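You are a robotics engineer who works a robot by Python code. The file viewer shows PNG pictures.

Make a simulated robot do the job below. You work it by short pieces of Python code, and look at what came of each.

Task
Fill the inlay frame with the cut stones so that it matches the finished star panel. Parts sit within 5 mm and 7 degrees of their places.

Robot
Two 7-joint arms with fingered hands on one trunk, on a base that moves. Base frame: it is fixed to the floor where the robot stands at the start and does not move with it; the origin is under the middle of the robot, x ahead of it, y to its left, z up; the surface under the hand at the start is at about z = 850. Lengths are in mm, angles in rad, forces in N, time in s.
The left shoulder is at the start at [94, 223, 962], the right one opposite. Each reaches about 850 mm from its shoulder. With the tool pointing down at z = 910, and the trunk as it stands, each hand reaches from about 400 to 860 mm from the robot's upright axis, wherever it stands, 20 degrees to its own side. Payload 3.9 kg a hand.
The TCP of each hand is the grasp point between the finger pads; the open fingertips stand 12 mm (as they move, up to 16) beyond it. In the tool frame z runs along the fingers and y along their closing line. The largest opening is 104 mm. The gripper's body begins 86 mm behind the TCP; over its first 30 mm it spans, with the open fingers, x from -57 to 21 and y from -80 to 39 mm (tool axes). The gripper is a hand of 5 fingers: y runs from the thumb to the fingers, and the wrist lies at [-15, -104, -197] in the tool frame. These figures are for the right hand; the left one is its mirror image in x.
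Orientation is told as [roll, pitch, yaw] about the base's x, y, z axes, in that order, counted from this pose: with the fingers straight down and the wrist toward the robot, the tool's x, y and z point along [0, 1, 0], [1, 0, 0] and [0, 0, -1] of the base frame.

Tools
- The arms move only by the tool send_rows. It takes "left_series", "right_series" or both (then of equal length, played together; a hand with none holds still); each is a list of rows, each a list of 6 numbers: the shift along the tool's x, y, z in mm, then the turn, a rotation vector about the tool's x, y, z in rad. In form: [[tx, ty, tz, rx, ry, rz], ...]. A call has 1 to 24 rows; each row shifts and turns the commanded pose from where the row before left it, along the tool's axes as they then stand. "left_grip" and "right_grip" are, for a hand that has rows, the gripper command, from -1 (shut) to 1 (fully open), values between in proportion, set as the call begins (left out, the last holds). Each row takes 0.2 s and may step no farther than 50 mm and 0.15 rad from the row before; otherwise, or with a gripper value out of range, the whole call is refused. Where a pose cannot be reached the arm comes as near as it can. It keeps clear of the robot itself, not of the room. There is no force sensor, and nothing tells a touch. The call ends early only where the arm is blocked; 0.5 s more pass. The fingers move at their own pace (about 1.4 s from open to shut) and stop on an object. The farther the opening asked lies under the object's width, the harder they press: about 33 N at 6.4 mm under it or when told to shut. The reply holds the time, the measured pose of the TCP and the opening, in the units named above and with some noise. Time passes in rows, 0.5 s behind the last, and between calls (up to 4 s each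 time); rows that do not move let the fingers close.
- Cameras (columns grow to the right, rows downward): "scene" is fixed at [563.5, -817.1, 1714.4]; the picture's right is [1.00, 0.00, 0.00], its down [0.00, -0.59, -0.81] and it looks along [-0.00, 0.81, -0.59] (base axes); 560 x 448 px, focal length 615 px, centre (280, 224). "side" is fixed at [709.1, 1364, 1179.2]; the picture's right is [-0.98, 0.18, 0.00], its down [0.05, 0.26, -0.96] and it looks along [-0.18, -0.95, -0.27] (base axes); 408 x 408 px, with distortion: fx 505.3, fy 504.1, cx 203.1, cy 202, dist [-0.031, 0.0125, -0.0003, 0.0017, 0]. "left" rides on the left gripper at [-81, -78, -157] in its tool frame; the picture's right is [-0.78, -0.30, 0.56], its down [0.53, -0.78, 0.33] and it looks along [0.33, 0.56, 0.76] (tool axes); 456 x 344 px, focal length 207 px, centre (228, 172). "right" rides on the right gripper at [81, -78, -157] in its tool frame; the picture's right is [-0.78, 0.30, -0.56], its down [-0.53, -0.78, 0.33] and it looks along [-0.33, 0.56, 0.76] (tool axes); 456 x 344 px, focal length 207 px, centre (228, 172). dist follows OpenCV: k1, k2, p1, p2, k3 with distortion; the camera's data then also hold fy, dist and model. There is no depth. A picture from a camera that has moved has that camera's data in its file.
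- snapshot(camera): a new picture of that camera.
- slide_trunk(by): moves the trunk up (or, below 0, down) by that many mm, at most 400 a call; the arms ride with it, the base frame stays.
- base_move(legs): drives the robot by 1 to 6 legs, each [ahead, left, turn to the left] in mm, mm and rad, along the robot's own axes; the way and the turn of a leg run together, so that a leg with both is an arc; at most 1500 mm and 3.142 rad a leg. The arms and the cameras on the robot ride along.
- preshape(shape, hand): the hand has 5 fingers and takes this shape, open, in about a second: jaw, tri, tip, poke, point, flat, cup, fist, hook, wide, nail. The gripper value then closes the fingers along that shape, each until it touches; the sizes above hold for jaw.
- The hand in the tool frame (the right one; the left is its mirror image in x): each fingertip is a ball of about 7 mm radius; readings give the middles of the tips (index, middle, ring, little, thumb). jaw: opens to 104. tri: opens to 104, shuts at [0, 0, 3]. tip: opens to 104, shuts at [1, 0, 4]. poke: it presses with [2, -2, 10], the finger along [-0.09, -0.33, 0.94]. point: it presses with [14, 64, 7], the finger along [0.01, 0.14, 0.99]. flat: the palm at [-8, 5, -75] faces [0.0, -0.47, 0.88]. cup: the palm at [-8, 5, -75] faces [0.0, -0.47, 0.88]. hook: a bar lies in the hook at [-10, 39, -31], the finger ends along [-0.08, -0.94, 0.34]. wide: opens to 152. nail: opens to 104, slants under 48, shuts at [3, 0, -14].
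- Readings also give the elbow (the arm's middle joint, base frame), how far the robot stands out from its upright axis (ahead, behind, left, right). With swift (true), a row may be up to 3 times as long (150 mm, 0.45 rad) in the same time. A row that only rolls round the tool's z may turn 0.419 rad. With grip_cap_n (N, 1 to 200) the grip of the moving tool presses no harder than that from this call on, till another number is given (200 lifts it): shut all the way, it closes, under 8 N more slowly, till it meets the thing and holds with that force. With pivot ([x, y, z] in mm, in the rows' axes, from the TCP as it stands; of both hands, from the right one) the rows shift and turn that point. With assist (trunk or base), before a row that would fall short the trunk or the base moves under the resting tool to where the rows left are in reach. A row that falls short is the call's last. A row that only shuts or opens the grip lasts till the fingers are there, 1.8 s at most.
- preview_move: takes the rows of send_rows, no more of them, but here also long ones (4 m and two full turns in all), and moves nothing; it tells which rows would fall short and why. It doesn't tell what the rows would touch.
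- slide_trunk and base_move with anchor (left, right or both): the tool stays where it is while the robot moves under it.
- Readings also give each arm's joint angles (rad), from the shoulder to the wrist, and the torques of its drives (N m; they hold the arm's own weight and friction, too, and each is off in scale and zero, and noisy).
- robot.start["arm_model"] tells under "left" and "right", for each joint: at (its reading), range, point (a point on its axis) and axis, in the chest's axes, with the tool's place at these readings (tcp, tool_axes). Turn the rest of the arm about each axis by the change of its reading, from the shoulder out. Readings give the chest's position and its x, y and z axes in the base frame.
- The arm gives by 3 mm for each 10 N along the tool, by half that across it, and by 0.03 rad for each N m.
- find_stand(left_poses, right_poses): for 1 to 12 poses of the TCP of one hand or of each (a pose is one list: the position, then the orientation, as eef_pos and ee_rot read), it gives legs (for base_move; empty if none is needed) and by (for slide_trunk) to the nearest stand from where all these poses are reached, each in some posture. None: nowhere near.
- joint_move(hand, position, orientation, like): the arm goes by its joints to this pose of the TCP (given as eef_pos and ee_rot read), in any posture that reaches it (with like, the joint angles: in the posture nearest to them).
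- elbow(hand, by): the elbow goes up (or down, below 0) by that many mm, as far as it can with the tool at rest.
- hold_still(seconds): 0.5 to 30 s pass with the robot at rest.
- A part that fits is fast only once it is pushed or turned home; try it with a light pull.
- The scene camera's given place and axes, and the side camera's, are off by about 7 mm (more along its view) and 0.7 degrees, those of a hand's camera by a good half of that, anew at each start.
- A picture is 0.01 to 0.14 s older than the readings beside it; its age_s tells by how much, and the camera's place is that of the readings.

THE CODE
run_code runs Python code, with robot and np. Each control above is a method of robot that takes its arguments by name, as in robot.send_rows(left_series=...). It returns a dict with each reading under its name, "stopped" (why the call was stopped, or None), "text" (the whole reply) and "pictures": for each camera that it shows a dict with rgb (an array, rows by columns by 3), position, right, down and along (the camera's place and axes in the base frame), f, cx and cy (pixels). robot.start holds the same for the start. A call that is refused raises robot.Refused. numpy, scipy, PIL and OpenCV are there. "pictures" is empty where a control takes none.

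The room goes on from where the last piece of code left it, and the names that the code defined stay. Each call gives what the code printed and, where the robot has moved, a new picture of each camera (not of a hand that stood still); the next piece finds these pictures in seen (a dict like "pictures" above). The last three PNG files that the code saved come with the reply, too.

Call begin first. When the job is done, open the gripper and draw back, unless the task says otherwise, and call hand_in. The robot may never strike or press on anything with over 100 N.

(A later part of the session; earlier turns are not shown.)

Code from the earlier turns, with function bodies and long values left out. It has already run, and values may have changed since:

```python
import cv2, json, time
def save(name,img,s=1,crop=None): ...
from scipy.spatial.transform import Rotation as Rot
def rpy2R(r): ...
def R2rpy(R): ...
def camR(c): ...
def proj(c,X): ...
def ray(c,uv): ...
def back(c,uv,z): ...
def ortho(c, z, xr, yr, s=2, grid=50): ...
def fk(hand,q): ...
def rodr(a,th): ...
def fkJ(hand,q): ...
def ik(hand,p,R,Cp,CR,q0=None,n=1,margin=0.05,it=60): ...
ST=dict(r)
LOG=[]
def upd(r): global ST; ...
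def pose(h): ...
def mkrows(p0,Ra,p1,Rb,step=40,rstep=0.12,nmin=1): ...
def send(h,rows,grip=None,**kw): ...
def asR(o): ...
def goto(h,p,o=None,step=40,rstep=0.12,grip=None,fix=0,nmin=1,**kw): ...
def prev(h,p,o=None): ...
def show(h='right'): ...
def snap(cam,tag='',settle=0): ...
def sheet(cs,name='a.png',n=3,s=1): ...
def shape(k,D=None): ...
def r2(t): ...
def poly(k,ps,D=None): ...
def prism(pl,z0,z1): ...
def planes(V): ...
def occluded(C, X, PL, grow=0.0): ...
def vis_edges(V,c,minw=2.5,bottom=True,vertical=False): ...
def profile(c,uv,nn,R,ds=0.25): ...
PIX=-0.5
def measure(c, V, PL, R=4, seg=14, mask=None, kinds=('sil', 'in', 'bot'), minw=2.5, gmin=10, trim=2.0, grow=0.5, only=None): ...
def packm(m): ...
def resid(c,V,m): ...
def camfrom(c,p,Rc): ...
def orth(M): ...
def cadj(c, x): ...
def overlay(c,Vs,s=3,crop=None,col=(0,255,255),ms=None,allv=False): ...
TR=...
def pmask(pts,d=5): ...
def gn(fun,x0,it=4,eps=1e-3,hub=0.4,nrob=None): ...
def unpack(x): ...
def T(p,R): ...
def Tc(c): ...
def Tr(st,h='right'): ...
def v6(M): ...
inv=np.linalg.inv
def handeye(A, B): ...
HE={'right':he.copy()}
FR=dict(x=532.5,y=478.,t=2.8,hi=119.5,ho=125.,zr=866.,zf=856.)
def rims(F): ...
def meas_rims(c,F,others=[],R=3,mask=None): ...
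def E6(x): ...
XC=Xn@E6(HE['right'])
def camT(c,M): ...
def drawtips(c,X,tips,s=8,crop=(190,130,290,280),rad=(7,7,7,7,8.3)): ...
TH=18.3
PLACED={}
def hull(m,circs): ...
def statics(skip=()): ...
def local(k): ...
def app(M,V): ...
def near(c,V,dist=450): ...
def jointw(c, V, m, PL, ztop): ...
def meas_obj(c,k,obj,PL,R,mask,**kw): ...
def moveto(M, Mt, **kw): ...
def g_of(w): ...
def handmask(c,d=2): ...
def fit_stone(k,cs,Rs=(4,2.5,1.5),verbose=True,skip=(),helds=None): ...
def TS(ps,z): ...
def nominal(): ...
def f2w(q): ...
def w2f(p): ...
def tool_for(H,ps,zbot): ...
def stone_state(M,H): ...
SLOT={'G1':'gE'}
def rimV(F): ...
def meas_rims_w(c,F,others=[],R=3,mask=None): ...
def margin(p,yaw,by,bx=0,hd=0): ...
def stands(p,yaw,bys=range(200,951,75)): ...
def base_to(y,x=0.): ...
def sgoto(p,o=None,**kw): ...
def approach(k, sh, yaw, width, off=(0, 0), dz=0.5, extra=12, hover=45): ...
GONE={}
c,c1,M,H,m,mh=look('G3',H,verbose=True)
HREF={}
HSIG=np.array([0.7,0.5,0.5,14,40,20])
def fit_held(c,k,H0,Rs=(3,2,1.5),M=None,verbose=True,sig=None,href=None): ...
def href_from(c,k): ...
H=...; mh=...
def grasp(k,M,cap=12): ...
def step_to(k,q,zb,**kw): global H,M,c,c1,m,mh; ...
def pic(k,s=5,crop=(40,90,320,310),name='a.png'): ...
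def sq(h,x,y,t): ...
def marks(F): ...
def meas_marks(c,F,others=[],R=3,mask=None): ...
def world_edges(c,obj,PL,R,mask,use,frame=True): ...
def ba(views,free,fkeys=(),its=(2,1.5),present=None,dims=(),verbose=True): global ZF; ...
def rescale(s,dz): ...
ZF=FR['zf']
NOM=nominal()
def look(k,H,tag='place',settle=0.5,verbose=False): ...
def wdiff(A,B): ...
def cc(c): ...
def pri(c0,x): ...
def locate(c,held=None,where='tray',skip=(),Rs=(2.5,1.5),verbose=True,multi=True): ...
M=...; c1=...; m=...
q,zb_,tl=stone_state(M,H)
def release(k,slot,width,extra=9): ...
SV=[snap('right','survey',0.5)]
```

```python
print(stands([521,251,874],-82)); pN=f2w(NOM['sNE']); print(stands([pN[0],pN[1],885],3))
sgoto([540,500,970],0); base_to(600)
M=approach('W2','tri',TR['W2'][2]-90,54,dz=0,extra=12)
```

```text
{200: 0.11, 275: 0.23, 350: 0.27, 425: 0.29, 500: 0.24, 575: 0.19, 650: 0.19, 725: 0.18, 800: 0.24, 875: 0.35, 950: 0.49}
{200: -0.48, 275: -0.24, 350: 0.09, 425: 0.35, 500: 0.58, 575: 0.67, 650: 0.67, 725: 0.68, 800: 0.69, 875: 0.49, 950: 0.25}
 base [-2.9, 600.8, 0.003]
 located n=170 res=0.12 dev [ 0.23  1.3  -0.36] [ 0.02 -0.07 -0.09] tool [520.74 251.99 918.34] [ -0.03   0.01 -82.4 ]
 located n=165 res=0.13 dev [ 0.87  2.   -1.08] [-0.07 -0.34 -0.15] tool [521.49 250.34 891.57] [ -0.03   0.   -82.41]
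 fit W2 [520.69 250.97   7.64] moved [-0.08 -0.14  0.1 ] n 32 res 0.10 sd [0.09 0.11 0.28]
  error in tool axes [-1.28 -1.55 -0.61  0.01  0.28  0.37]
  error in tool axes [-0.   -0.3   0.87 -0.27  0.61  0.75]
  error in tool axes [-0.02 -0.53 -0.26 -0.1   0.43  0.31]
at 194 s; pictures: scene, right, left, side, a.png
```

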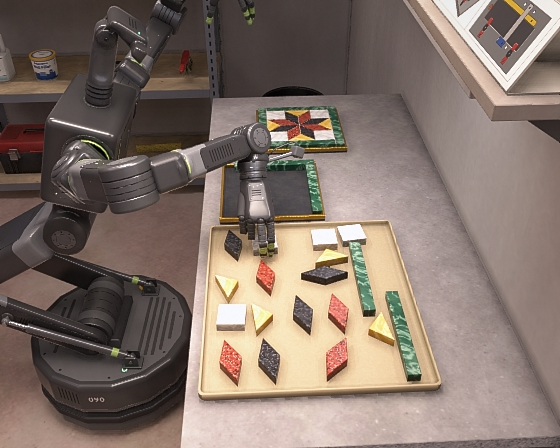

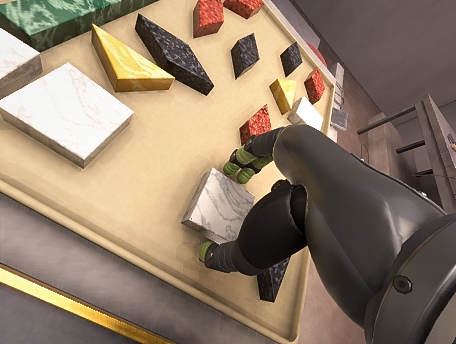

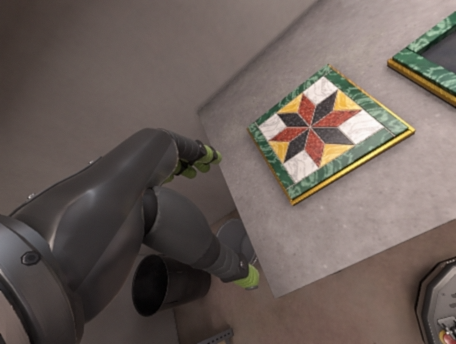

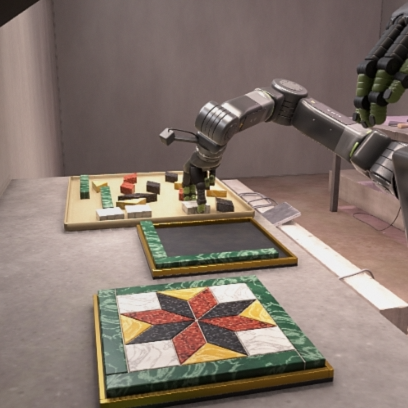

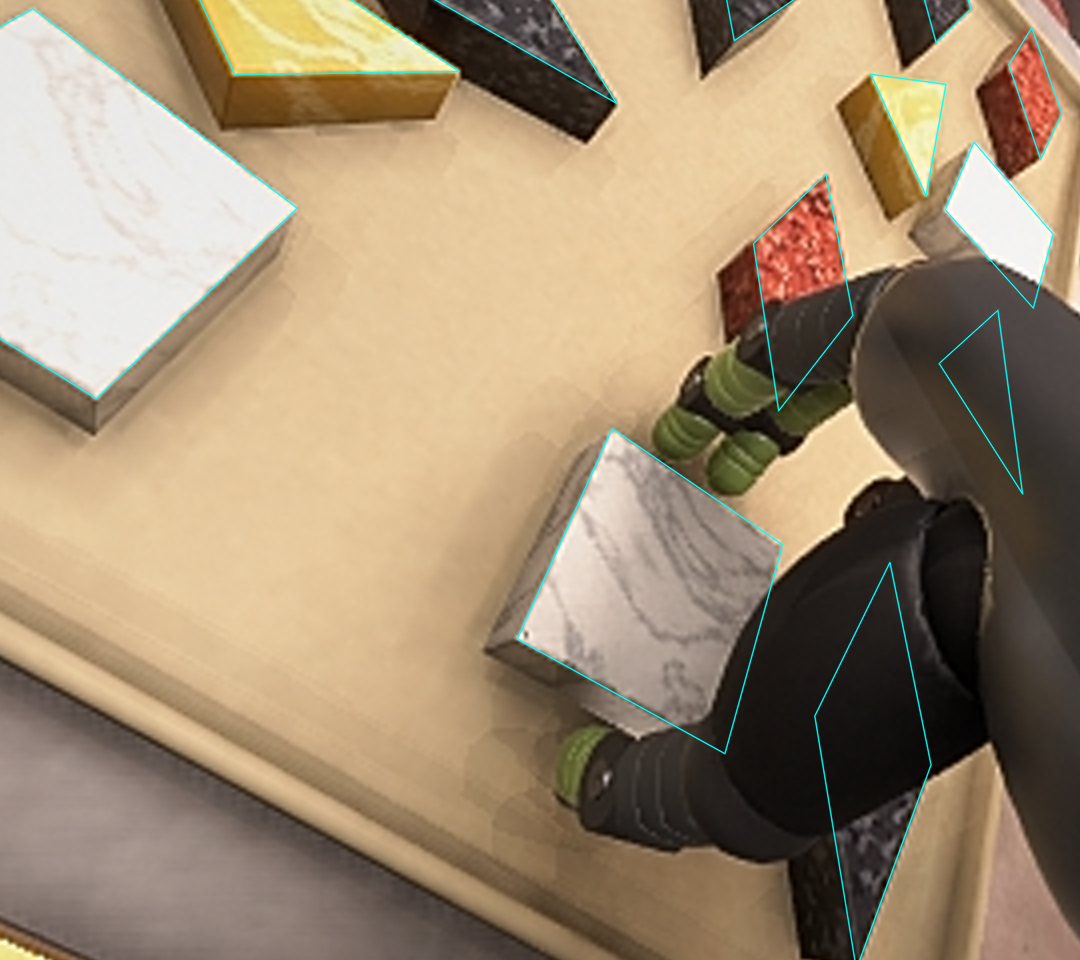

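```python
SH=np.array([1.3,1.3,0])
def target(k,slot,H,yaw):
    per={'W':90,'R':180,'K':180,'G':180,'Y':360}[k[0]]; best=None
    for n in range(-4,5):
        q=NOM[slot]+SH+[0,0,per*n]
        if not -180<=q[2]<=180: continue
        y=np.degrees(R2rpy(tool_for(H,f2w(q),ZF)[:3,:3]))[2]; d=abs((y-yaw+180)%360-180)
        if best is None or d<best[0]: best=(d,q,y)
    print(' target',best[1],'tool yaw %.1f'%best[2]); assert best[0]<15
    return best[1]
def carry(k,slot,yaw,away,by=None,via=None):
    global c,c1,M,H,m,mh,Q,AW
    Q=target(k,slot,H,yaw); AW=np.r_[np.array(away,float),0]
    pp,RR=pose('right'); goto('right',[pp[0],pp[1],935],step=12)
    if via is not None: sgoto(via[0],via[1],step=25,rstep=0.1)
    if by is not None: base_to(by)
    Mt=tool_for(H,f2w(Q+AW),ZF+55); sgoto(Mt[:3,3],Mt[:3,:3],step=25,rstep=0.1)
    Mt=tool_for(H,f2w(Q+AW),ZF+30); sgoto(Mt[:3,3],Mt[:3,:3],step=8)
    c,c1,M,H,m,mh=look(k,H,verbose=True)
    step_to(k,Q+AW,23); pic(k,5,(110,90,330,300))
def grasp(k,M,cap=12):
    send('right',[[0]*6],grip=-1,grip_cap_n=cap); upd(robot.hold_still(seconds=0.5))
    c=snap('right','closed'); H=href_from(c,k); fit_held(c,k,H)
    send('right',[[0,0,-4,0,0,0]]*6); c=snap('right','lift',0.5); print(ST['right_opening'],ST['right_fingertips'])
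    H,m=fit_held(c,k,H); c['H']=H
    save('b.png',overlay(camT(c,XC),[app(H,local(k[0]))],5,crop=(160,140,300,280),ms=[m],allv=True))
    GONE[k]=TR.pop(k); return H
H=grasp('W2',M,12)
assert ST['right_opening']>45
carry('W2','sNE',3,[-2.5,-2.5])
```

```text
fit W2 [520.84 251.08   7.08] moved [ 0.15  0.1  -0.56] n 13 res 0.08 sd [0.11 0.19 0.39]
 at closing: top centre in tool [0.22 0.48 0.27]
 held n=16 res=0.05 change since closing [ 0.02 -0.03  0.04  2.13  0.5  -0.06] top centre [0.24 0.45 0.31] tilt [0.12 0.01]
48.1 [[8.1, 31.7, 4.2], [-8.6, 31.3, 5.2], [-25.3, -5.4, -64.8], [-37.3, -4.9, -70.3], [-0.5, -31.8, 3.5]]
 held n=16 res=0.14 change since closing [ 0.09 -0.09  0.14  3.83 14.68  0.07] top centre [0.26 0.4  0.41] tilt [0.22 0.82]
 target [68. 68. 90.] tool yaw 3.3
 held n=15 res=0.10 change since closing [ 0.28 -0.27  0.19  1.39 33.23 17.12] top centre [0.38 0.21 0.45] tilt [0.07 1.89]
 located n=97 res=0.21 dev [ 0.37 -0.15 -0.21] [ 0.16 -0.15  0.09] tool [593.64 544.58 904.78] [-1.09 -0.48  3.3 ]
  stone in frame [65.68 64.53 89.  ] bottom 29.6 tilt [-0.37 -0.82] | in tool [0.38 0.21 0.45] [0.07 1.89] open 47.7
  stone in frame [64.87 65.72 91.53] bottom 22.7 tilt [ 0.46 -0.34] | in tool [-0.21  0.3   0.33] [0.36 1.98] open 47.4
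at 206 s; pictures: scene, right, side, b.png, a.png
```

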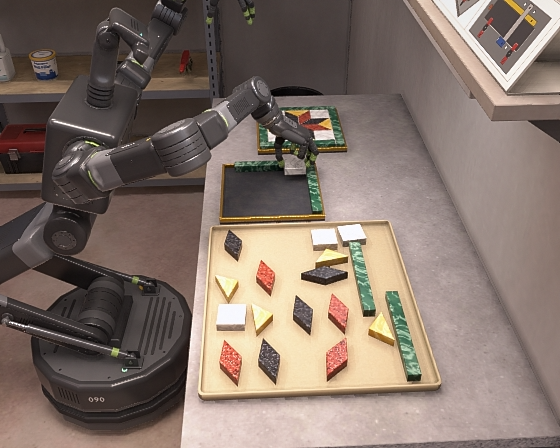

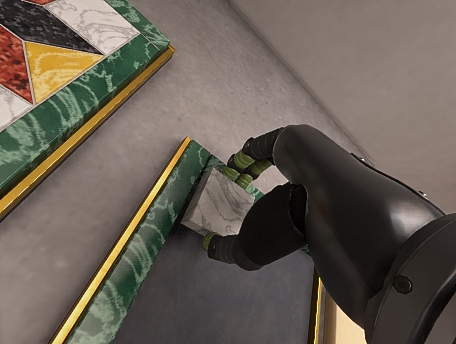

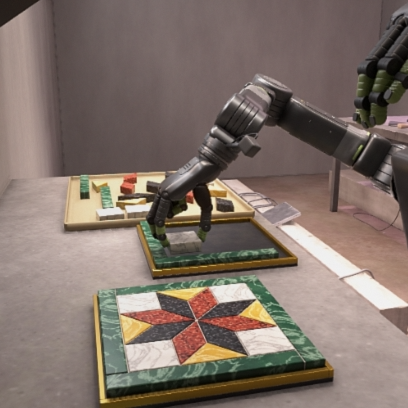

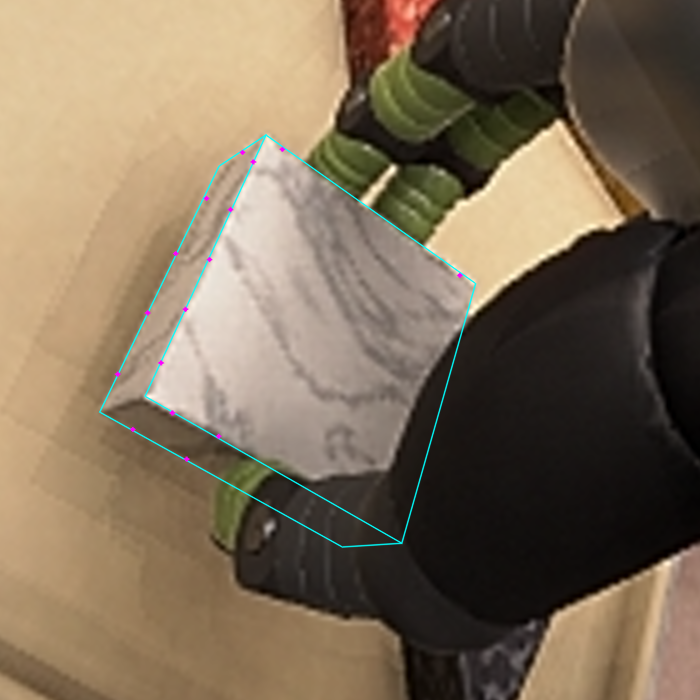

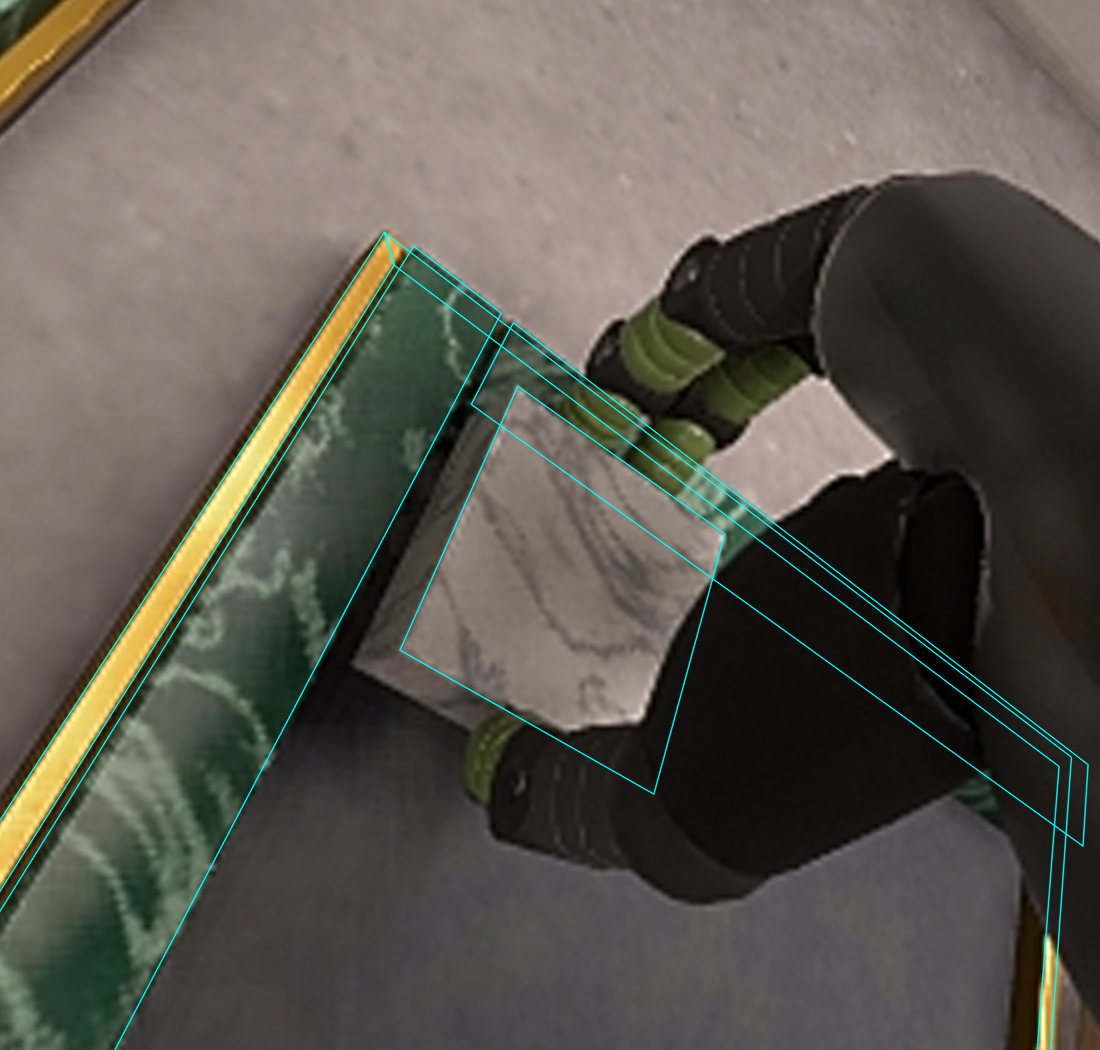

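```python
def heldmask(c,d=1):
    st=c['st']; uv=proj(camT(c,XC),np.array(st['right_fingertips'],float)); m=np.zeros((344,456),np.uint8)
    cv2.fillPoly(m,[np.array([(285,122),(310,124),(456,215),(456,344),(365,344),(310,250),(280,185),(272,150)],np.int32)],1)
    i,mi,rg,li,t=uv
    hull(m,[(i[0]+8,i[1]-12,7),(283,139,14)])
    if st['right_shape'] not in('tri','jaw'): hull(m,[(254,198,11),(262,180,12),(285,175,15)])
    hull(m,[(*t,10.5),(t[0]+3,t[1]+8,10.5)]); hull(m,[(t[0]+5,t[1]+6,12),((t[0]+290)/2-3,(t[1]+225)/2+8,19)]); hull(m,[(285,213,30),(262,228,26),((t[0]+290)/2-3,(t[1]+225)/2+8,19)])
    hull(m,[(t[0]+38,t[1]+12,23),(290,220,27)])
    return cv2.dilate(m,np.ones((2*d+1,2*d+1),np.uint8))>0
def fit_held(c,k,H0,Rs=(3,2,1.5),M=None,verbose=True,sig=None,href=None):
    sig=HSIG if sig is None else np.array(sig); Hr=HREF[k] if href is None else href
    ct=camT(c,XC); mask=heldmask(c); Vl=local(k[0]); PL=[]
    piv=T([0,0,3.5],np.eye(3)); mk=lambda x:piv@E6(x)@inv(piv)@Hr
    x=v6(inv(piv)@H0@inv(Hr)@piv)
    for R in Rs:
        m=packm(measure(ct,app(mk(x),Vl),PL,R=R,mask=mask,seg=10,kinds=('sil','in','bot','vert'),trim=1.5,gmin=5)); nr=len(m['t'])
        x,r,C=gn(lambda x:np.r_[resid(ct,app(mk(x),Vl),m),x/sig*0.35],x,it=3,nrob=nr,hub=0.25*R)
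    H=mk(x)
    if verbose: print(' held n=%d res=%.2f change since closing'%(nr,np.median(np.abs(r[:nr]))),x,'top centre',H[:3,3],'tilt',np.degrees([H[1,2],-H[0,2]]))
    return H,m
for x_ in LOG[-4:]: fit_held(x_,'W2',H)
step_to('W2',Q+AW,12,step=3)
step_to('W2',Q,11.5,step=1.5)
pic('W2',5,(110,90,330,300))
```

```text
held n=21 res=0.05 change since closing [-0.   -0.06  0.12  5.2   1.26  0.85] top centre [0.22 0.43 0.4 ] tilt [0.3  0.05]
 held n=21 res=0.13 change since closing [ 0.07 -0.1   0.24  7.48 14.72 -0.3 ] top centre [0.24 0.4  0.51] tilt [0.43 0.82]
 held n=21 res=0.06 change since closing [ 0.25 -0.36  0.37  6.24 37.27 21.3 ] top centre [0.34 0.14 0.64] tilt [0.34 2.12]
 held n=21 res=0.06 change since closing [-0.39 -0.24  0.27 12.88 38.13 -8.48] top centre [-0.29  0.28  0.54] tilt [0.75 2.16]
  stone in frame [66.25 65.49 90.06] bottom 12.8 tilt [-0.17  0.5 ] | in tool [-0.32  0.25  0.47] [0.6  1.79] open 47.2
  stone in frame [67.66 67.35 90.53] bottom 12.4 tilt [0.11 0.52] | in tool [-0.13  0.14  0.51] [0.57 1.27] open 47.2
at 209 s; pictures: scene, right, side, a.png
```

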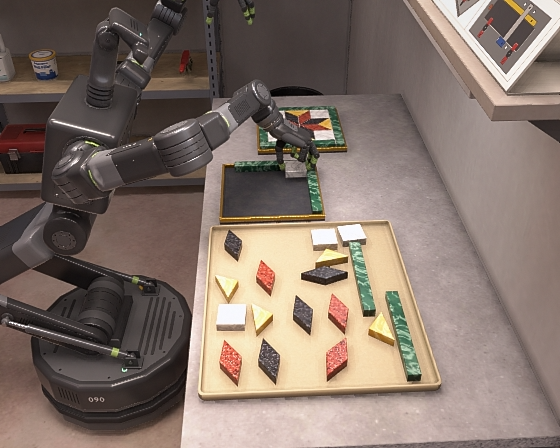

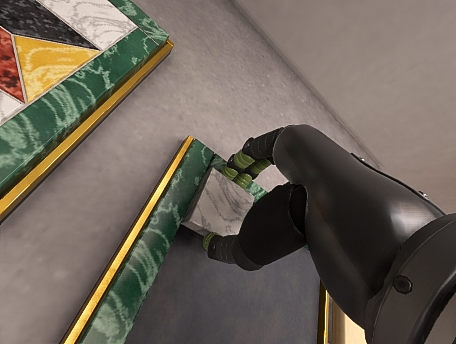

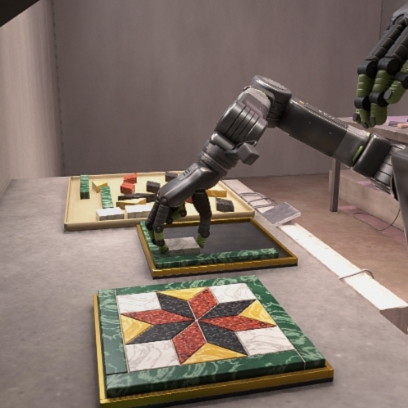

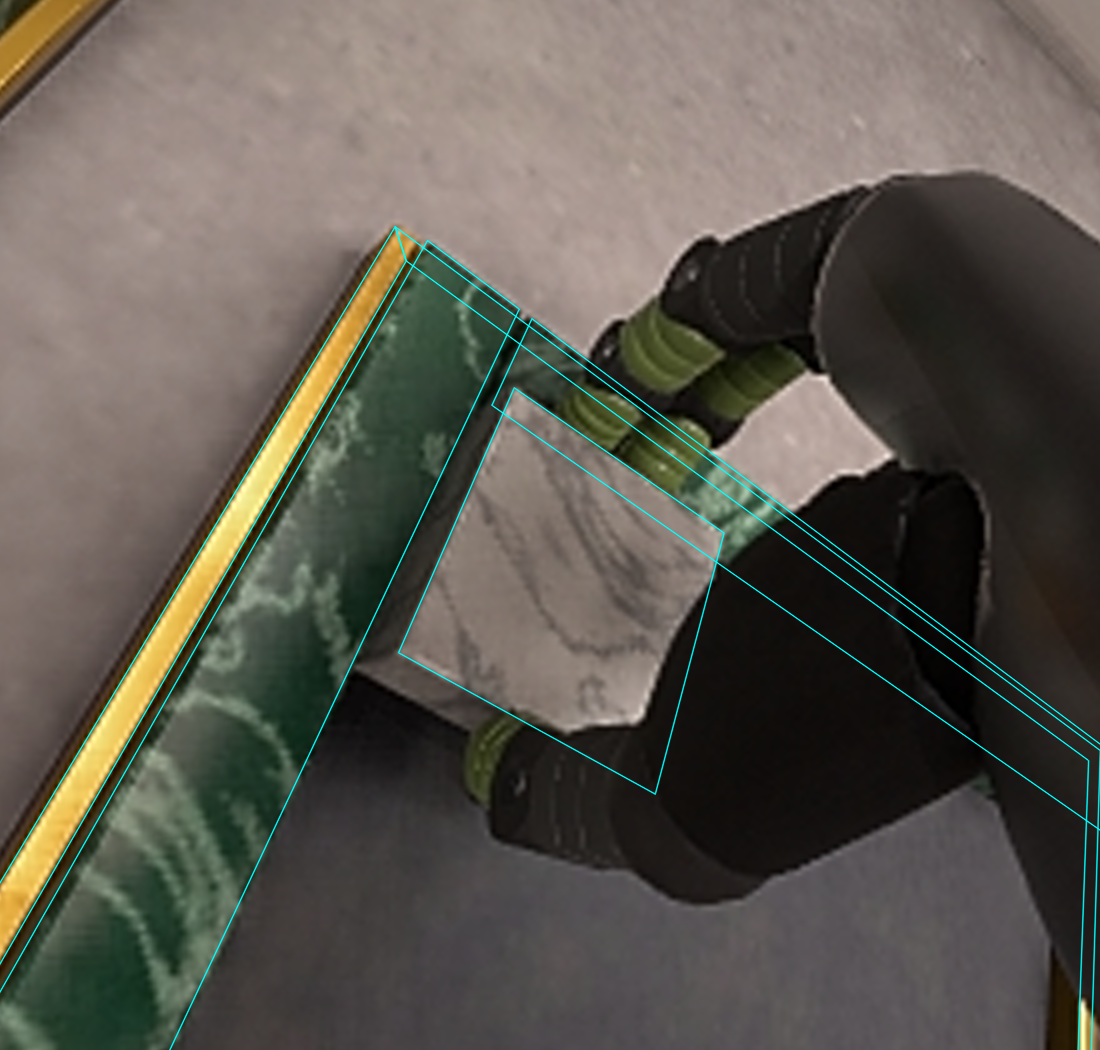

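```python
def nudge(k,q,zb=None,gain=0.9,rg=0.5):
    global c,c1,M,H,m,mh
    q0,z0,tl=stone_state(M,H); S=M@H; St=TS(f2w(np.array(q,float)),ZF+TH+(z0 if zb is None else zb))
    d=v6(inv(S)@St); d[:3]*=gain; d[3:]*=rg
    moveto(M,S@E6(d)@inv(H),step=1.5); c,c1,M,H,m,mh=look(k,H)
def survey(free,views=None,show=True,extra=()):
    global SV
    SV=list(extra)+[snap('right','survey',0.5)]
    for p_,o in views or []:
        sgoto(p_,o); SV.append(snap('right','survey',0.5))
    for x_ in SV: locate(x_,None,'frame',skip=free if len(free)<3 else (),verbose=False)
    ba(SV,free,its=(3,2,1.5))
    if show:
        top(SV[-1],'a.png')
def topimg(c_,s=4,h=130,z=None,lines=True):
    z=ZF+TH if z is None else z; ct=camT(c_,c_['loc']) if 'loc' in c_ else c_
    xs=np.arange(-h,h,1/s); X,Y=np.meshgrid(xs,-xs); W=np.stack([X,Y],-1)@r2(FR['t']).T+[FR['x'],FR['y']]
    uv=(proj(ct,np.dstack([W,np.full_like(X,z)]))+PIX).astype(np.float32); im=cv2.remap(c_['rgb'],uv[...,0],uv[...,1],cv2.INTER_CUBIC)
    im=(255*(im/255.)**0.75).astype(np.uint8)
    if lines:
        for k,v in PLACED.items():
            pl=poly(k[0],w2f(v)); cv2.polylines(im,[np.round(np.c_[(pl[:,0]+h)*s,(h-pl[:,1])*s]*16).astype(np.int32)],True,(0,255,255),1,cv2.LINE_AA,4)
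    return im
def top(c_,name='a.png',s=3.3): sheet([topimg(c_,s,lines=False),topimg(c_,s)],name,2)
nudge('W2',Q)
q_rel=stone_state(M,H)[0]
cr=release('W2','sNE',54)
survey(['W2'],[([590,470,940],0)]); print('released at',q_rel-NOM['sNE'])
```

```text
stone in frame [68.03 68.14 89.79] bottom 12.2 tilt [-0.06  1.03] | in tool [-0.51  0.14  0.47] [0.6  0.33] open 47.4
ba n=245 res=0.16 {} {} view dev rms [0.59 0.15 0.37 0.99 0.66 0.2 ]
   W2 sNE off nominal [-0.19  1.32  0.56] sd [0.13 0.18 0.36] moved [-1.5  -0.18  0.77]
released at [ 1.32  1.43 89.79]
at 216 s; pictures: scene, right, side, a.png
```

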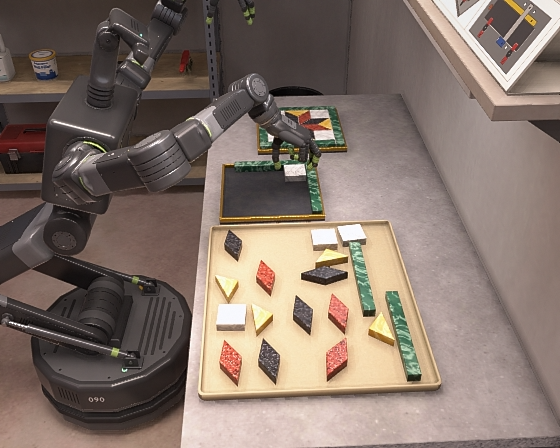

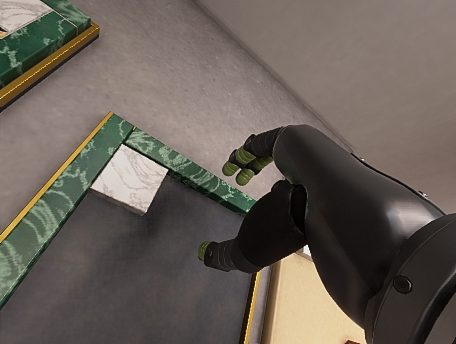

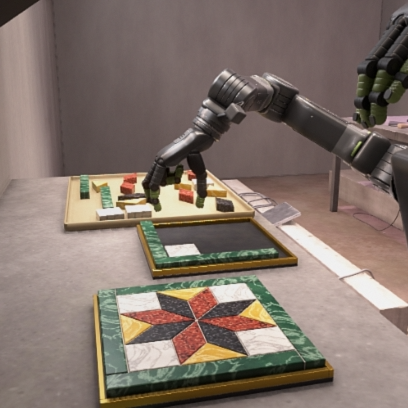

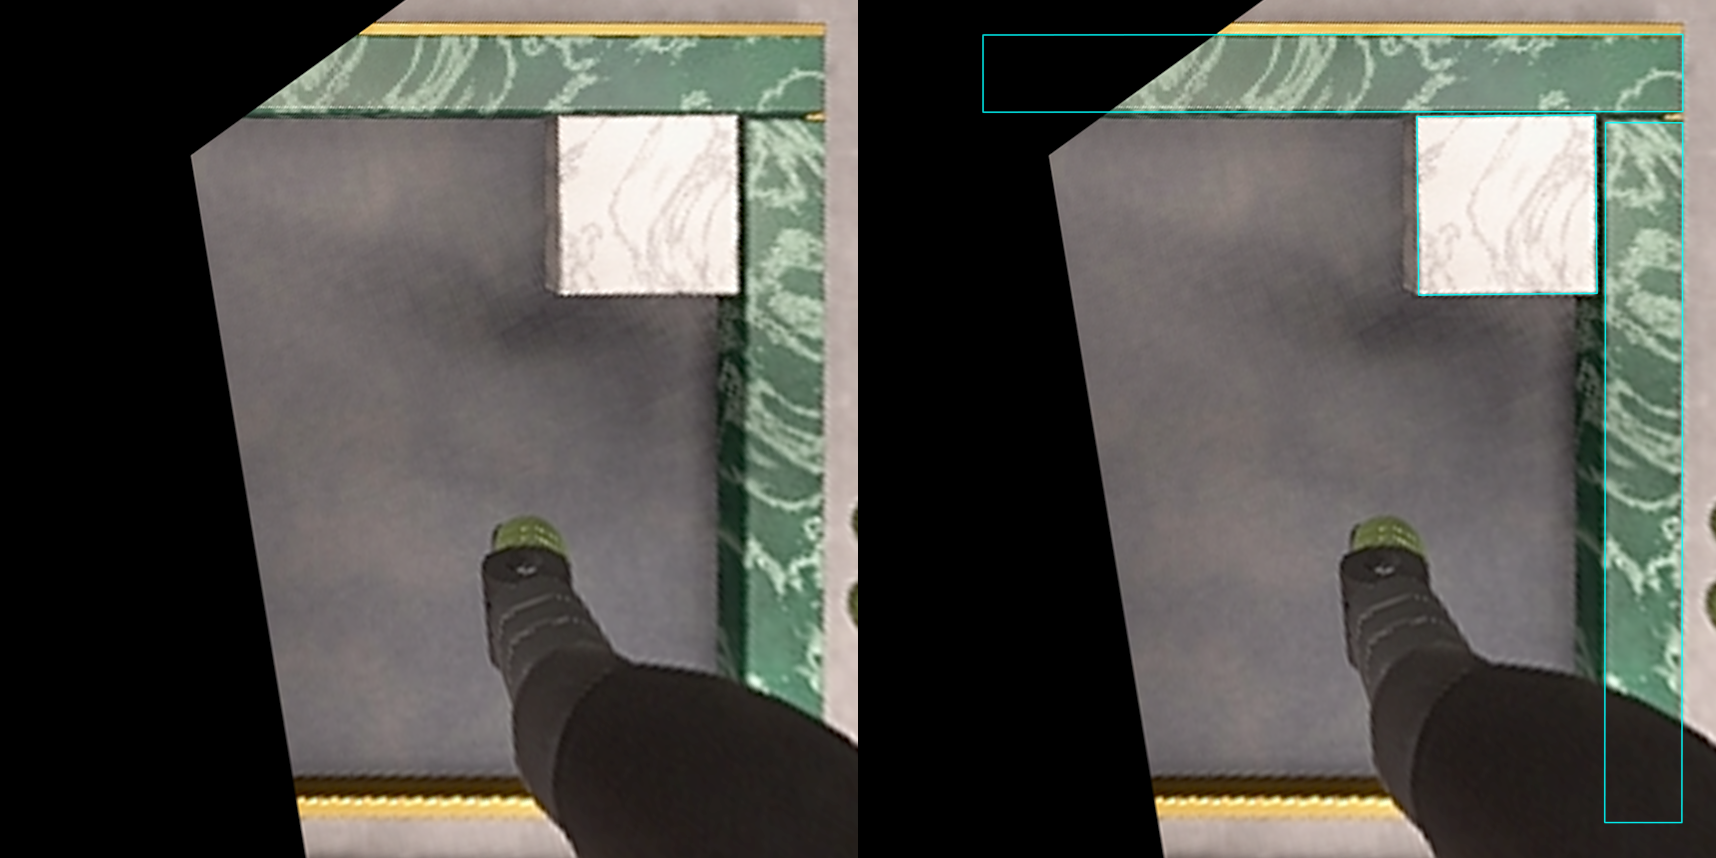

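```python
r=upd(robot.preshape(shape='poke',hand='right')); print(ST['right_fingertips'],ST['right_opening'])
pw=f2w(w2f(PLACED['W2'])+[-27-7-5,0,0])
sgoto([pw[0],pw[1],ZF+TH+25],3); c=snap('right','poke',0.5); print(ST['right_fingertips'])
im=cv2.resize(c['rgb'],None,fx=3,fy=3,interpolation=cv2.INTER_CUBIC); mk=cv2.resize(handmask(c).astype(np.uint8),None,fx=3,fy=3,interpolation=cv2.INTER_NEAREST)
cv2.drawContours(im,cv2.findContours(mk,cv2.RETR_LIST,cv2.CHAIN_APPROX_NONE)[0],-1,(255,255,0),1); save('a.png',im)
save('b.png',drawtips(c,XC,ST['right_fingertips'],s=6))
```

```text
[[2.4, 6.6, 5.4], [-8.9, -3.3, -42.0], [-24.6, -7.2, -50.0], [-38.4, -9.0, -55.8], [9.4, 0.2, -38.6]] 0.0
[[1.5, 0.1, 3.2], [-9.0, -3.8, -46.7], [-25.2, -8.6, -56.0], [-37.4, -8.1, -60.4], [5.5, -3.5, -40.9]]
at 219 s; pictures: scene, right, side, a.png, b.png
```

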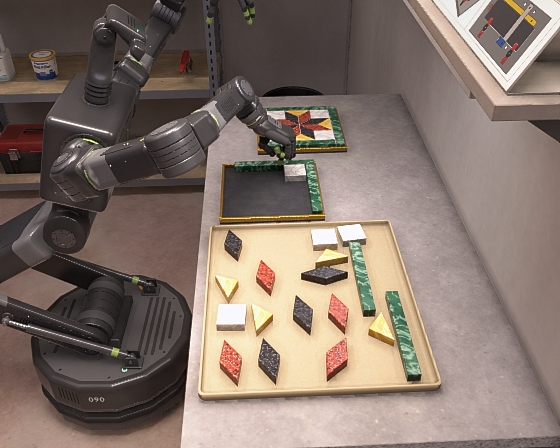

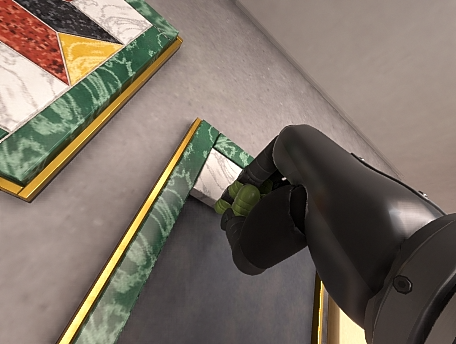

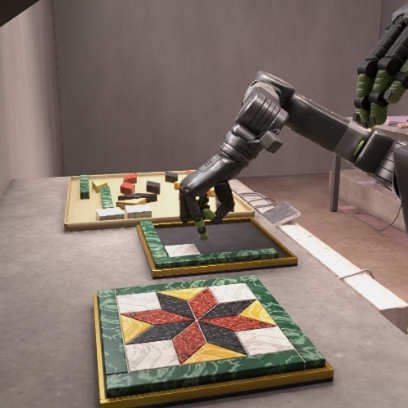

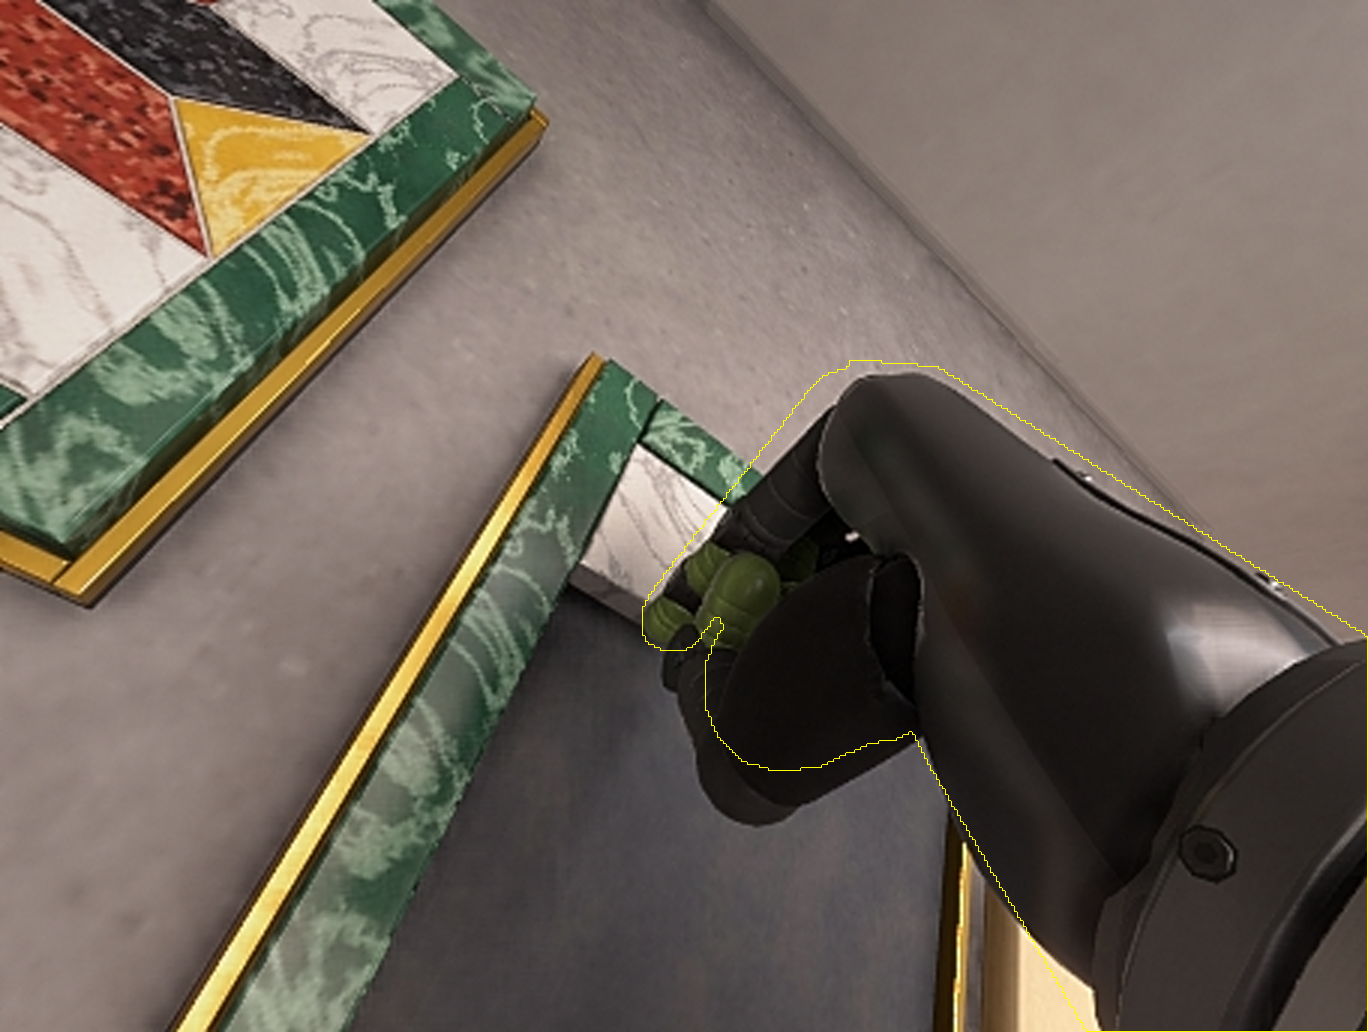

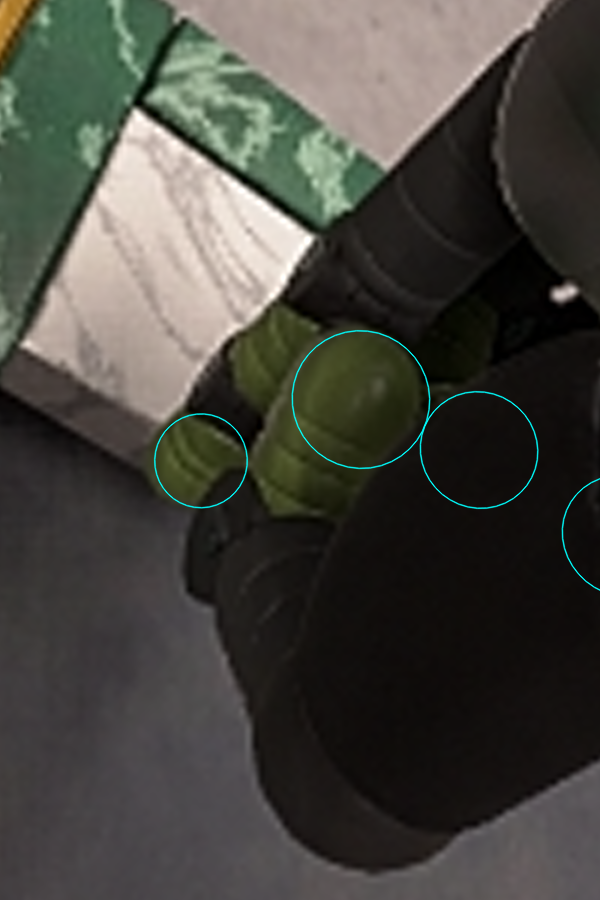

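```python
_hm2=handmask
MP=pmask([(213,205),(228,184),(245,168),(272,138),(290,122),(310,124),(456,215),(456,344),(365,344),(308,248),(255,277),(238,272),(221,228)],2)
def handmask(c,d=2):
    if c.get('cam')=='right' and c['st']['right_shape']=='poke': return MP
    return _hm2(c,d)
TIP=np.array([2.0,0.2,3.4])
def offn(k):
    e=w2f(PLACED[k])-NOM[SLOT[k]]; e[2]=(e[2]+45)%90-45; return e
def seeplaced(ks,tag='push'):
    c=snap('right',tag,0.5); c1,M,m=locate(c,None,'frame',skip=ks,verbose=False)
    for k in ks: fit_stone(k,[c],Rs=(2.5,1.5),verbose=False)
    print('  ',{k:offn(k) for k in ks}); return c,M
def push(k,pt,d,dist,yaw=3,depth=3.,clear=3.,also=(),maxn=5,tol=0.3,n=None):
    # pt: contact point (frame axes); d: push direction (frame axes); n: the face's inward normal
    if ST['right_shape']!='poke': upd(robot.preshape(shape='poke',hand='right')); upd(robot.hold_still(seconds=1))
    d=np.array(d,float); d/=np.linalg.norm(d); n=d if n is None else np.array(n,float)/np.linalg.norm(n); R=asR(yaw)
    dw=np.r_[r2(FR['t'])@d,0]; b=np.r_[f2w(np.r_[np.array(pt)-n*7.3-d*clear,0])[:2],ZF+TH-depth]; p=b-R@TIP
    sgoto(p+[0,0,22],R); c,M=seeplaced([k]); q0=w2f(PLACED[k])
    moveto(M,T(p+[0,0,depth+9],R),step=4); c=snap('right','push',0.5); c1,M,m=locate(c,None,'frame',verbose=False)
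    moveto(M,T(p,R),step=3); c,M=seeplaced([k]); print('   finger error',M[:3,3]-p)
    todo=clear-1+0.7*dist
    for i in range(maxn):
        nn=max(1,int(np.ceil(todo/1.0))); send('right',[list(np.r_[R.T@dw*todo/nn,0,0,0])]*nn)
        c,M=seeplaced([k]+list(also)); done=(w2f(PLACED[k])-q0)[:2]@d; print('   moved %.2f finger %.2f'%(done,(M[:3,3]-p)@dw-clear))
        if done>dist-tol or (M[:3,3]-p)@dw-clear>dist+2.0: break
        todo=float(np.clip(dist-done,0.5,1.3))
    send('right',[list(np.r_[R.T@(-dw*1.2),0,0,0])]*2+[list(np.r_[R.T@[0,0,7],0,0,0])]*4)
q=w2f(PLACED['W2'])
push('W2',q[:2]+[-27,0],[1,0],1.8)
survey(['W2'],[([590,470,940],0)])
```

```text
{'W2': array([-0.32,  0.38,  0.25])}
   {'W2': array([-0.28,  0.48,  0.48])}
   finger error [ 0.99 -0.11 -0.89]
   {'W2': array([0.59, 0.66, 0.29])}
   moved 0.92 finger 0.83
   {'W2': array([ 2.45,  0.58, -0.04])}
   moved 2.77 finger 1.62
ba n=230 res=0.12 {} {} view dev rms [0.33 1.27 0.17 0.45 0.77 0.3 ]
   W2 sNE off nominal [2.63 1.34 0.12] sd [0.15 0.19 0.41] moved [0.14 0.77 0.16]
at 230 s; pictures: scene, right, side, a.png
```

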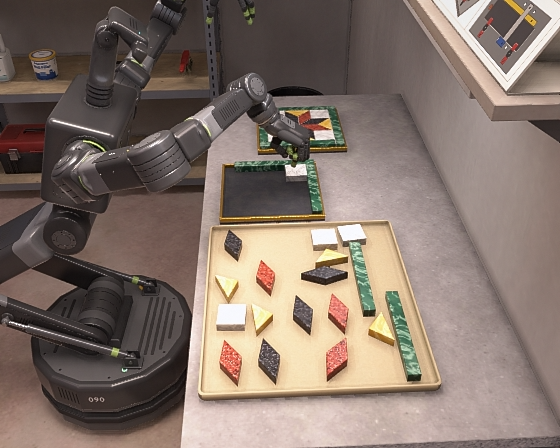

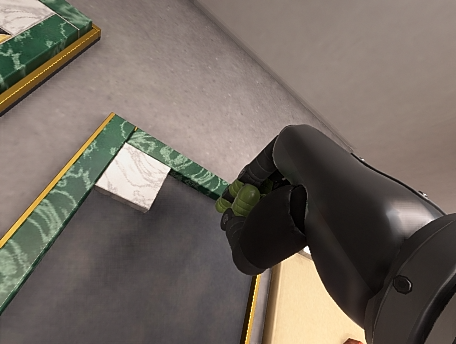

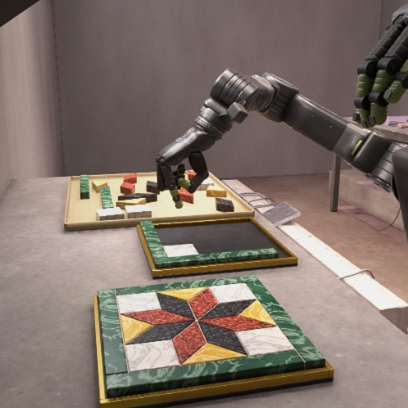

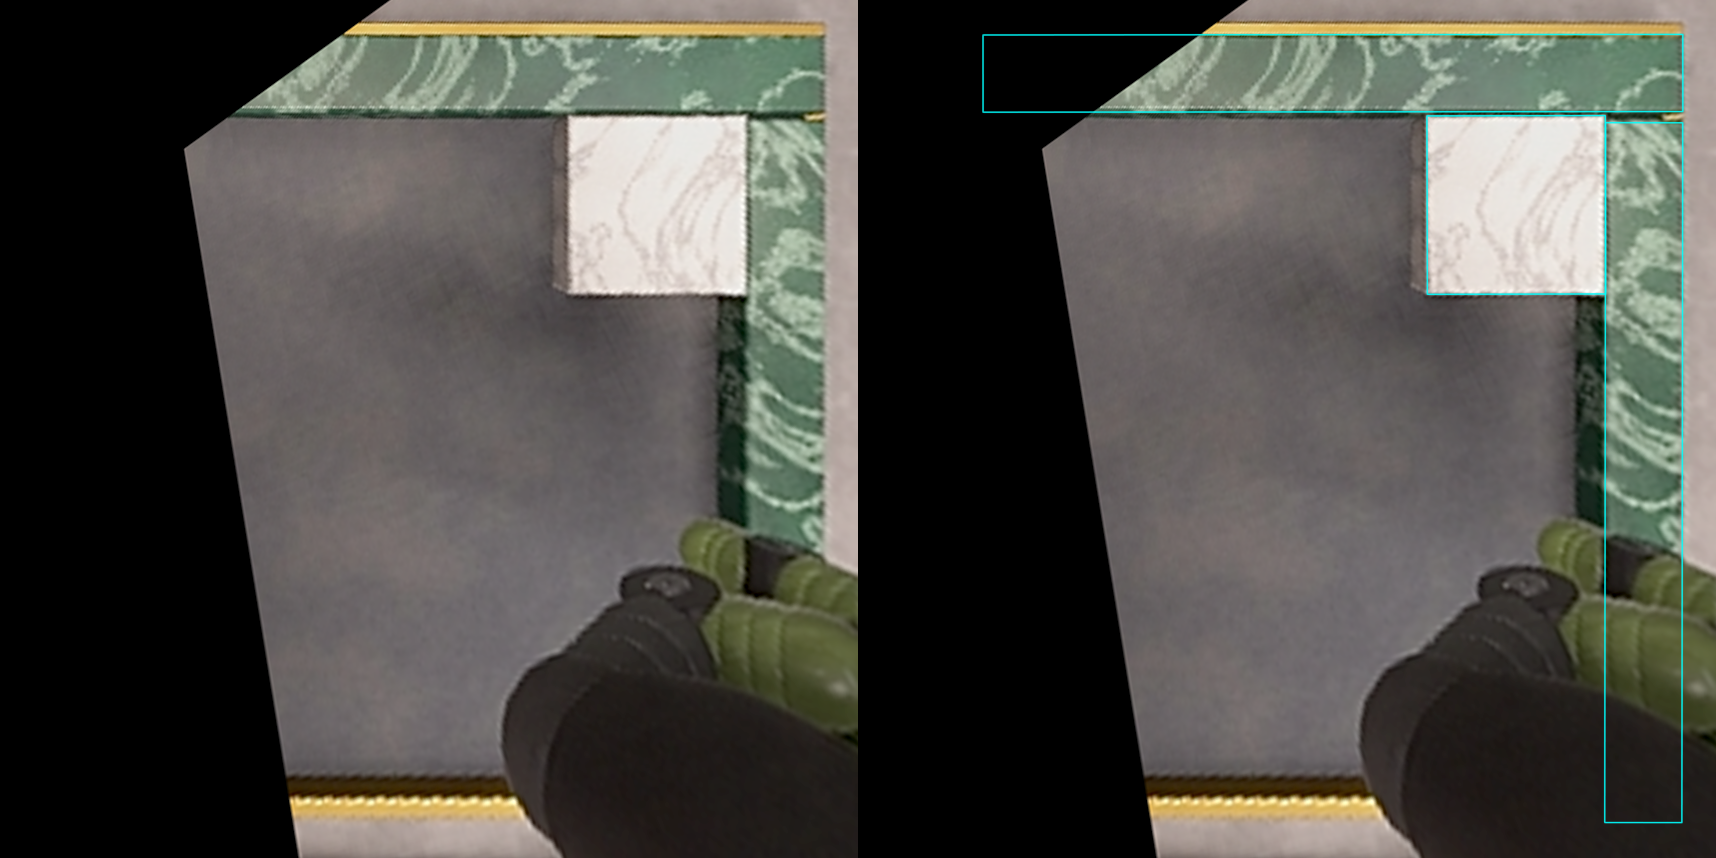

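```python
print(stands([451,248,874],37)); pN=f2w(NOM['r0']); print(stands([pN[0],pN[1],875],-42))
sgoto([500,330,950],10)
```

```text
{200: 0.46, 275: 0.33, 350: 0.26, 425: 0.25, 500: 0.12, 575: -0.32, 650: -0.25, 725: -0.41, 800: -0.57, 875: 0.17, 950: -0.2}
{200: -0.54, 275: -0.36, 350: -0.07, 425: 0.22, 500: 0.39, 575: 0.42, 650: 0.44, 725: 0.42, 800: 0.45, 875: 0.49, 950: 0.53}
at 232 s; pictures: scene, right, side
```

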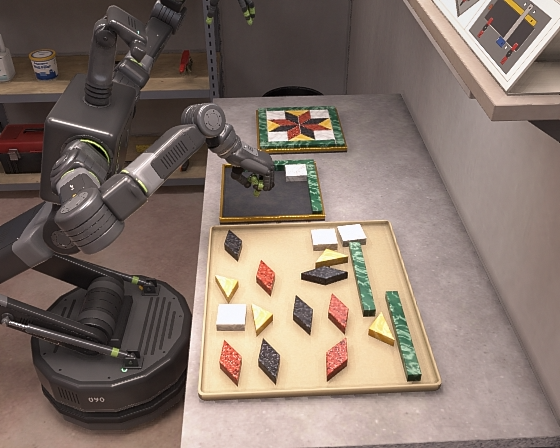

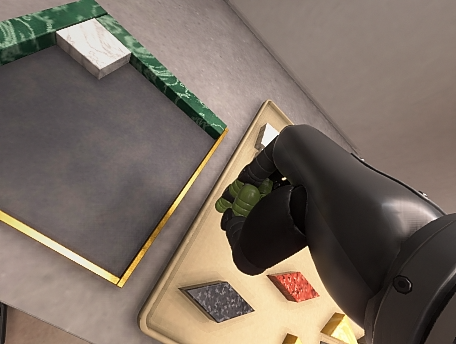

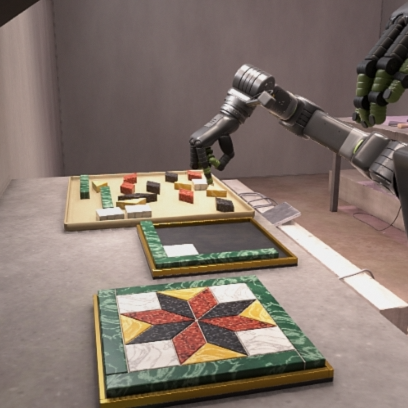

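```python
sgoto([540,500,970],0); base_to(300)
M=approach('K4','tip',TR['K4'][2]+22.5-90,37.5,dz=0,extra=10)
```

```text
base [3.6, 293.7, 0.006]
 located n=36 res=0.11 dev [ 0.37  1.6  -0.02] [ 0.25 -0.05 -0.  ] tool [449.7  250.45 918.92] [ 0.55  0.21 37.21]
 located n=35 res=0.14 dev [ 0.44  1.92 -0.11] [ 0.2  -0.14  0.1 ] tool [452.64 247.57 890.59] [-0.03 -0.34 37.18]
 fit K4 [451.49 247.48 104.5 ] moved [ 0.   -0.35 -0.21] n 30 res 0.13 sd [0.11 0.2  0.29]
  error in tool axes [ 0.09 -0.21  0.25 -0.33 -3.75  1.44]
at 243 s; pictures: scene, right, left, side, a.png
```

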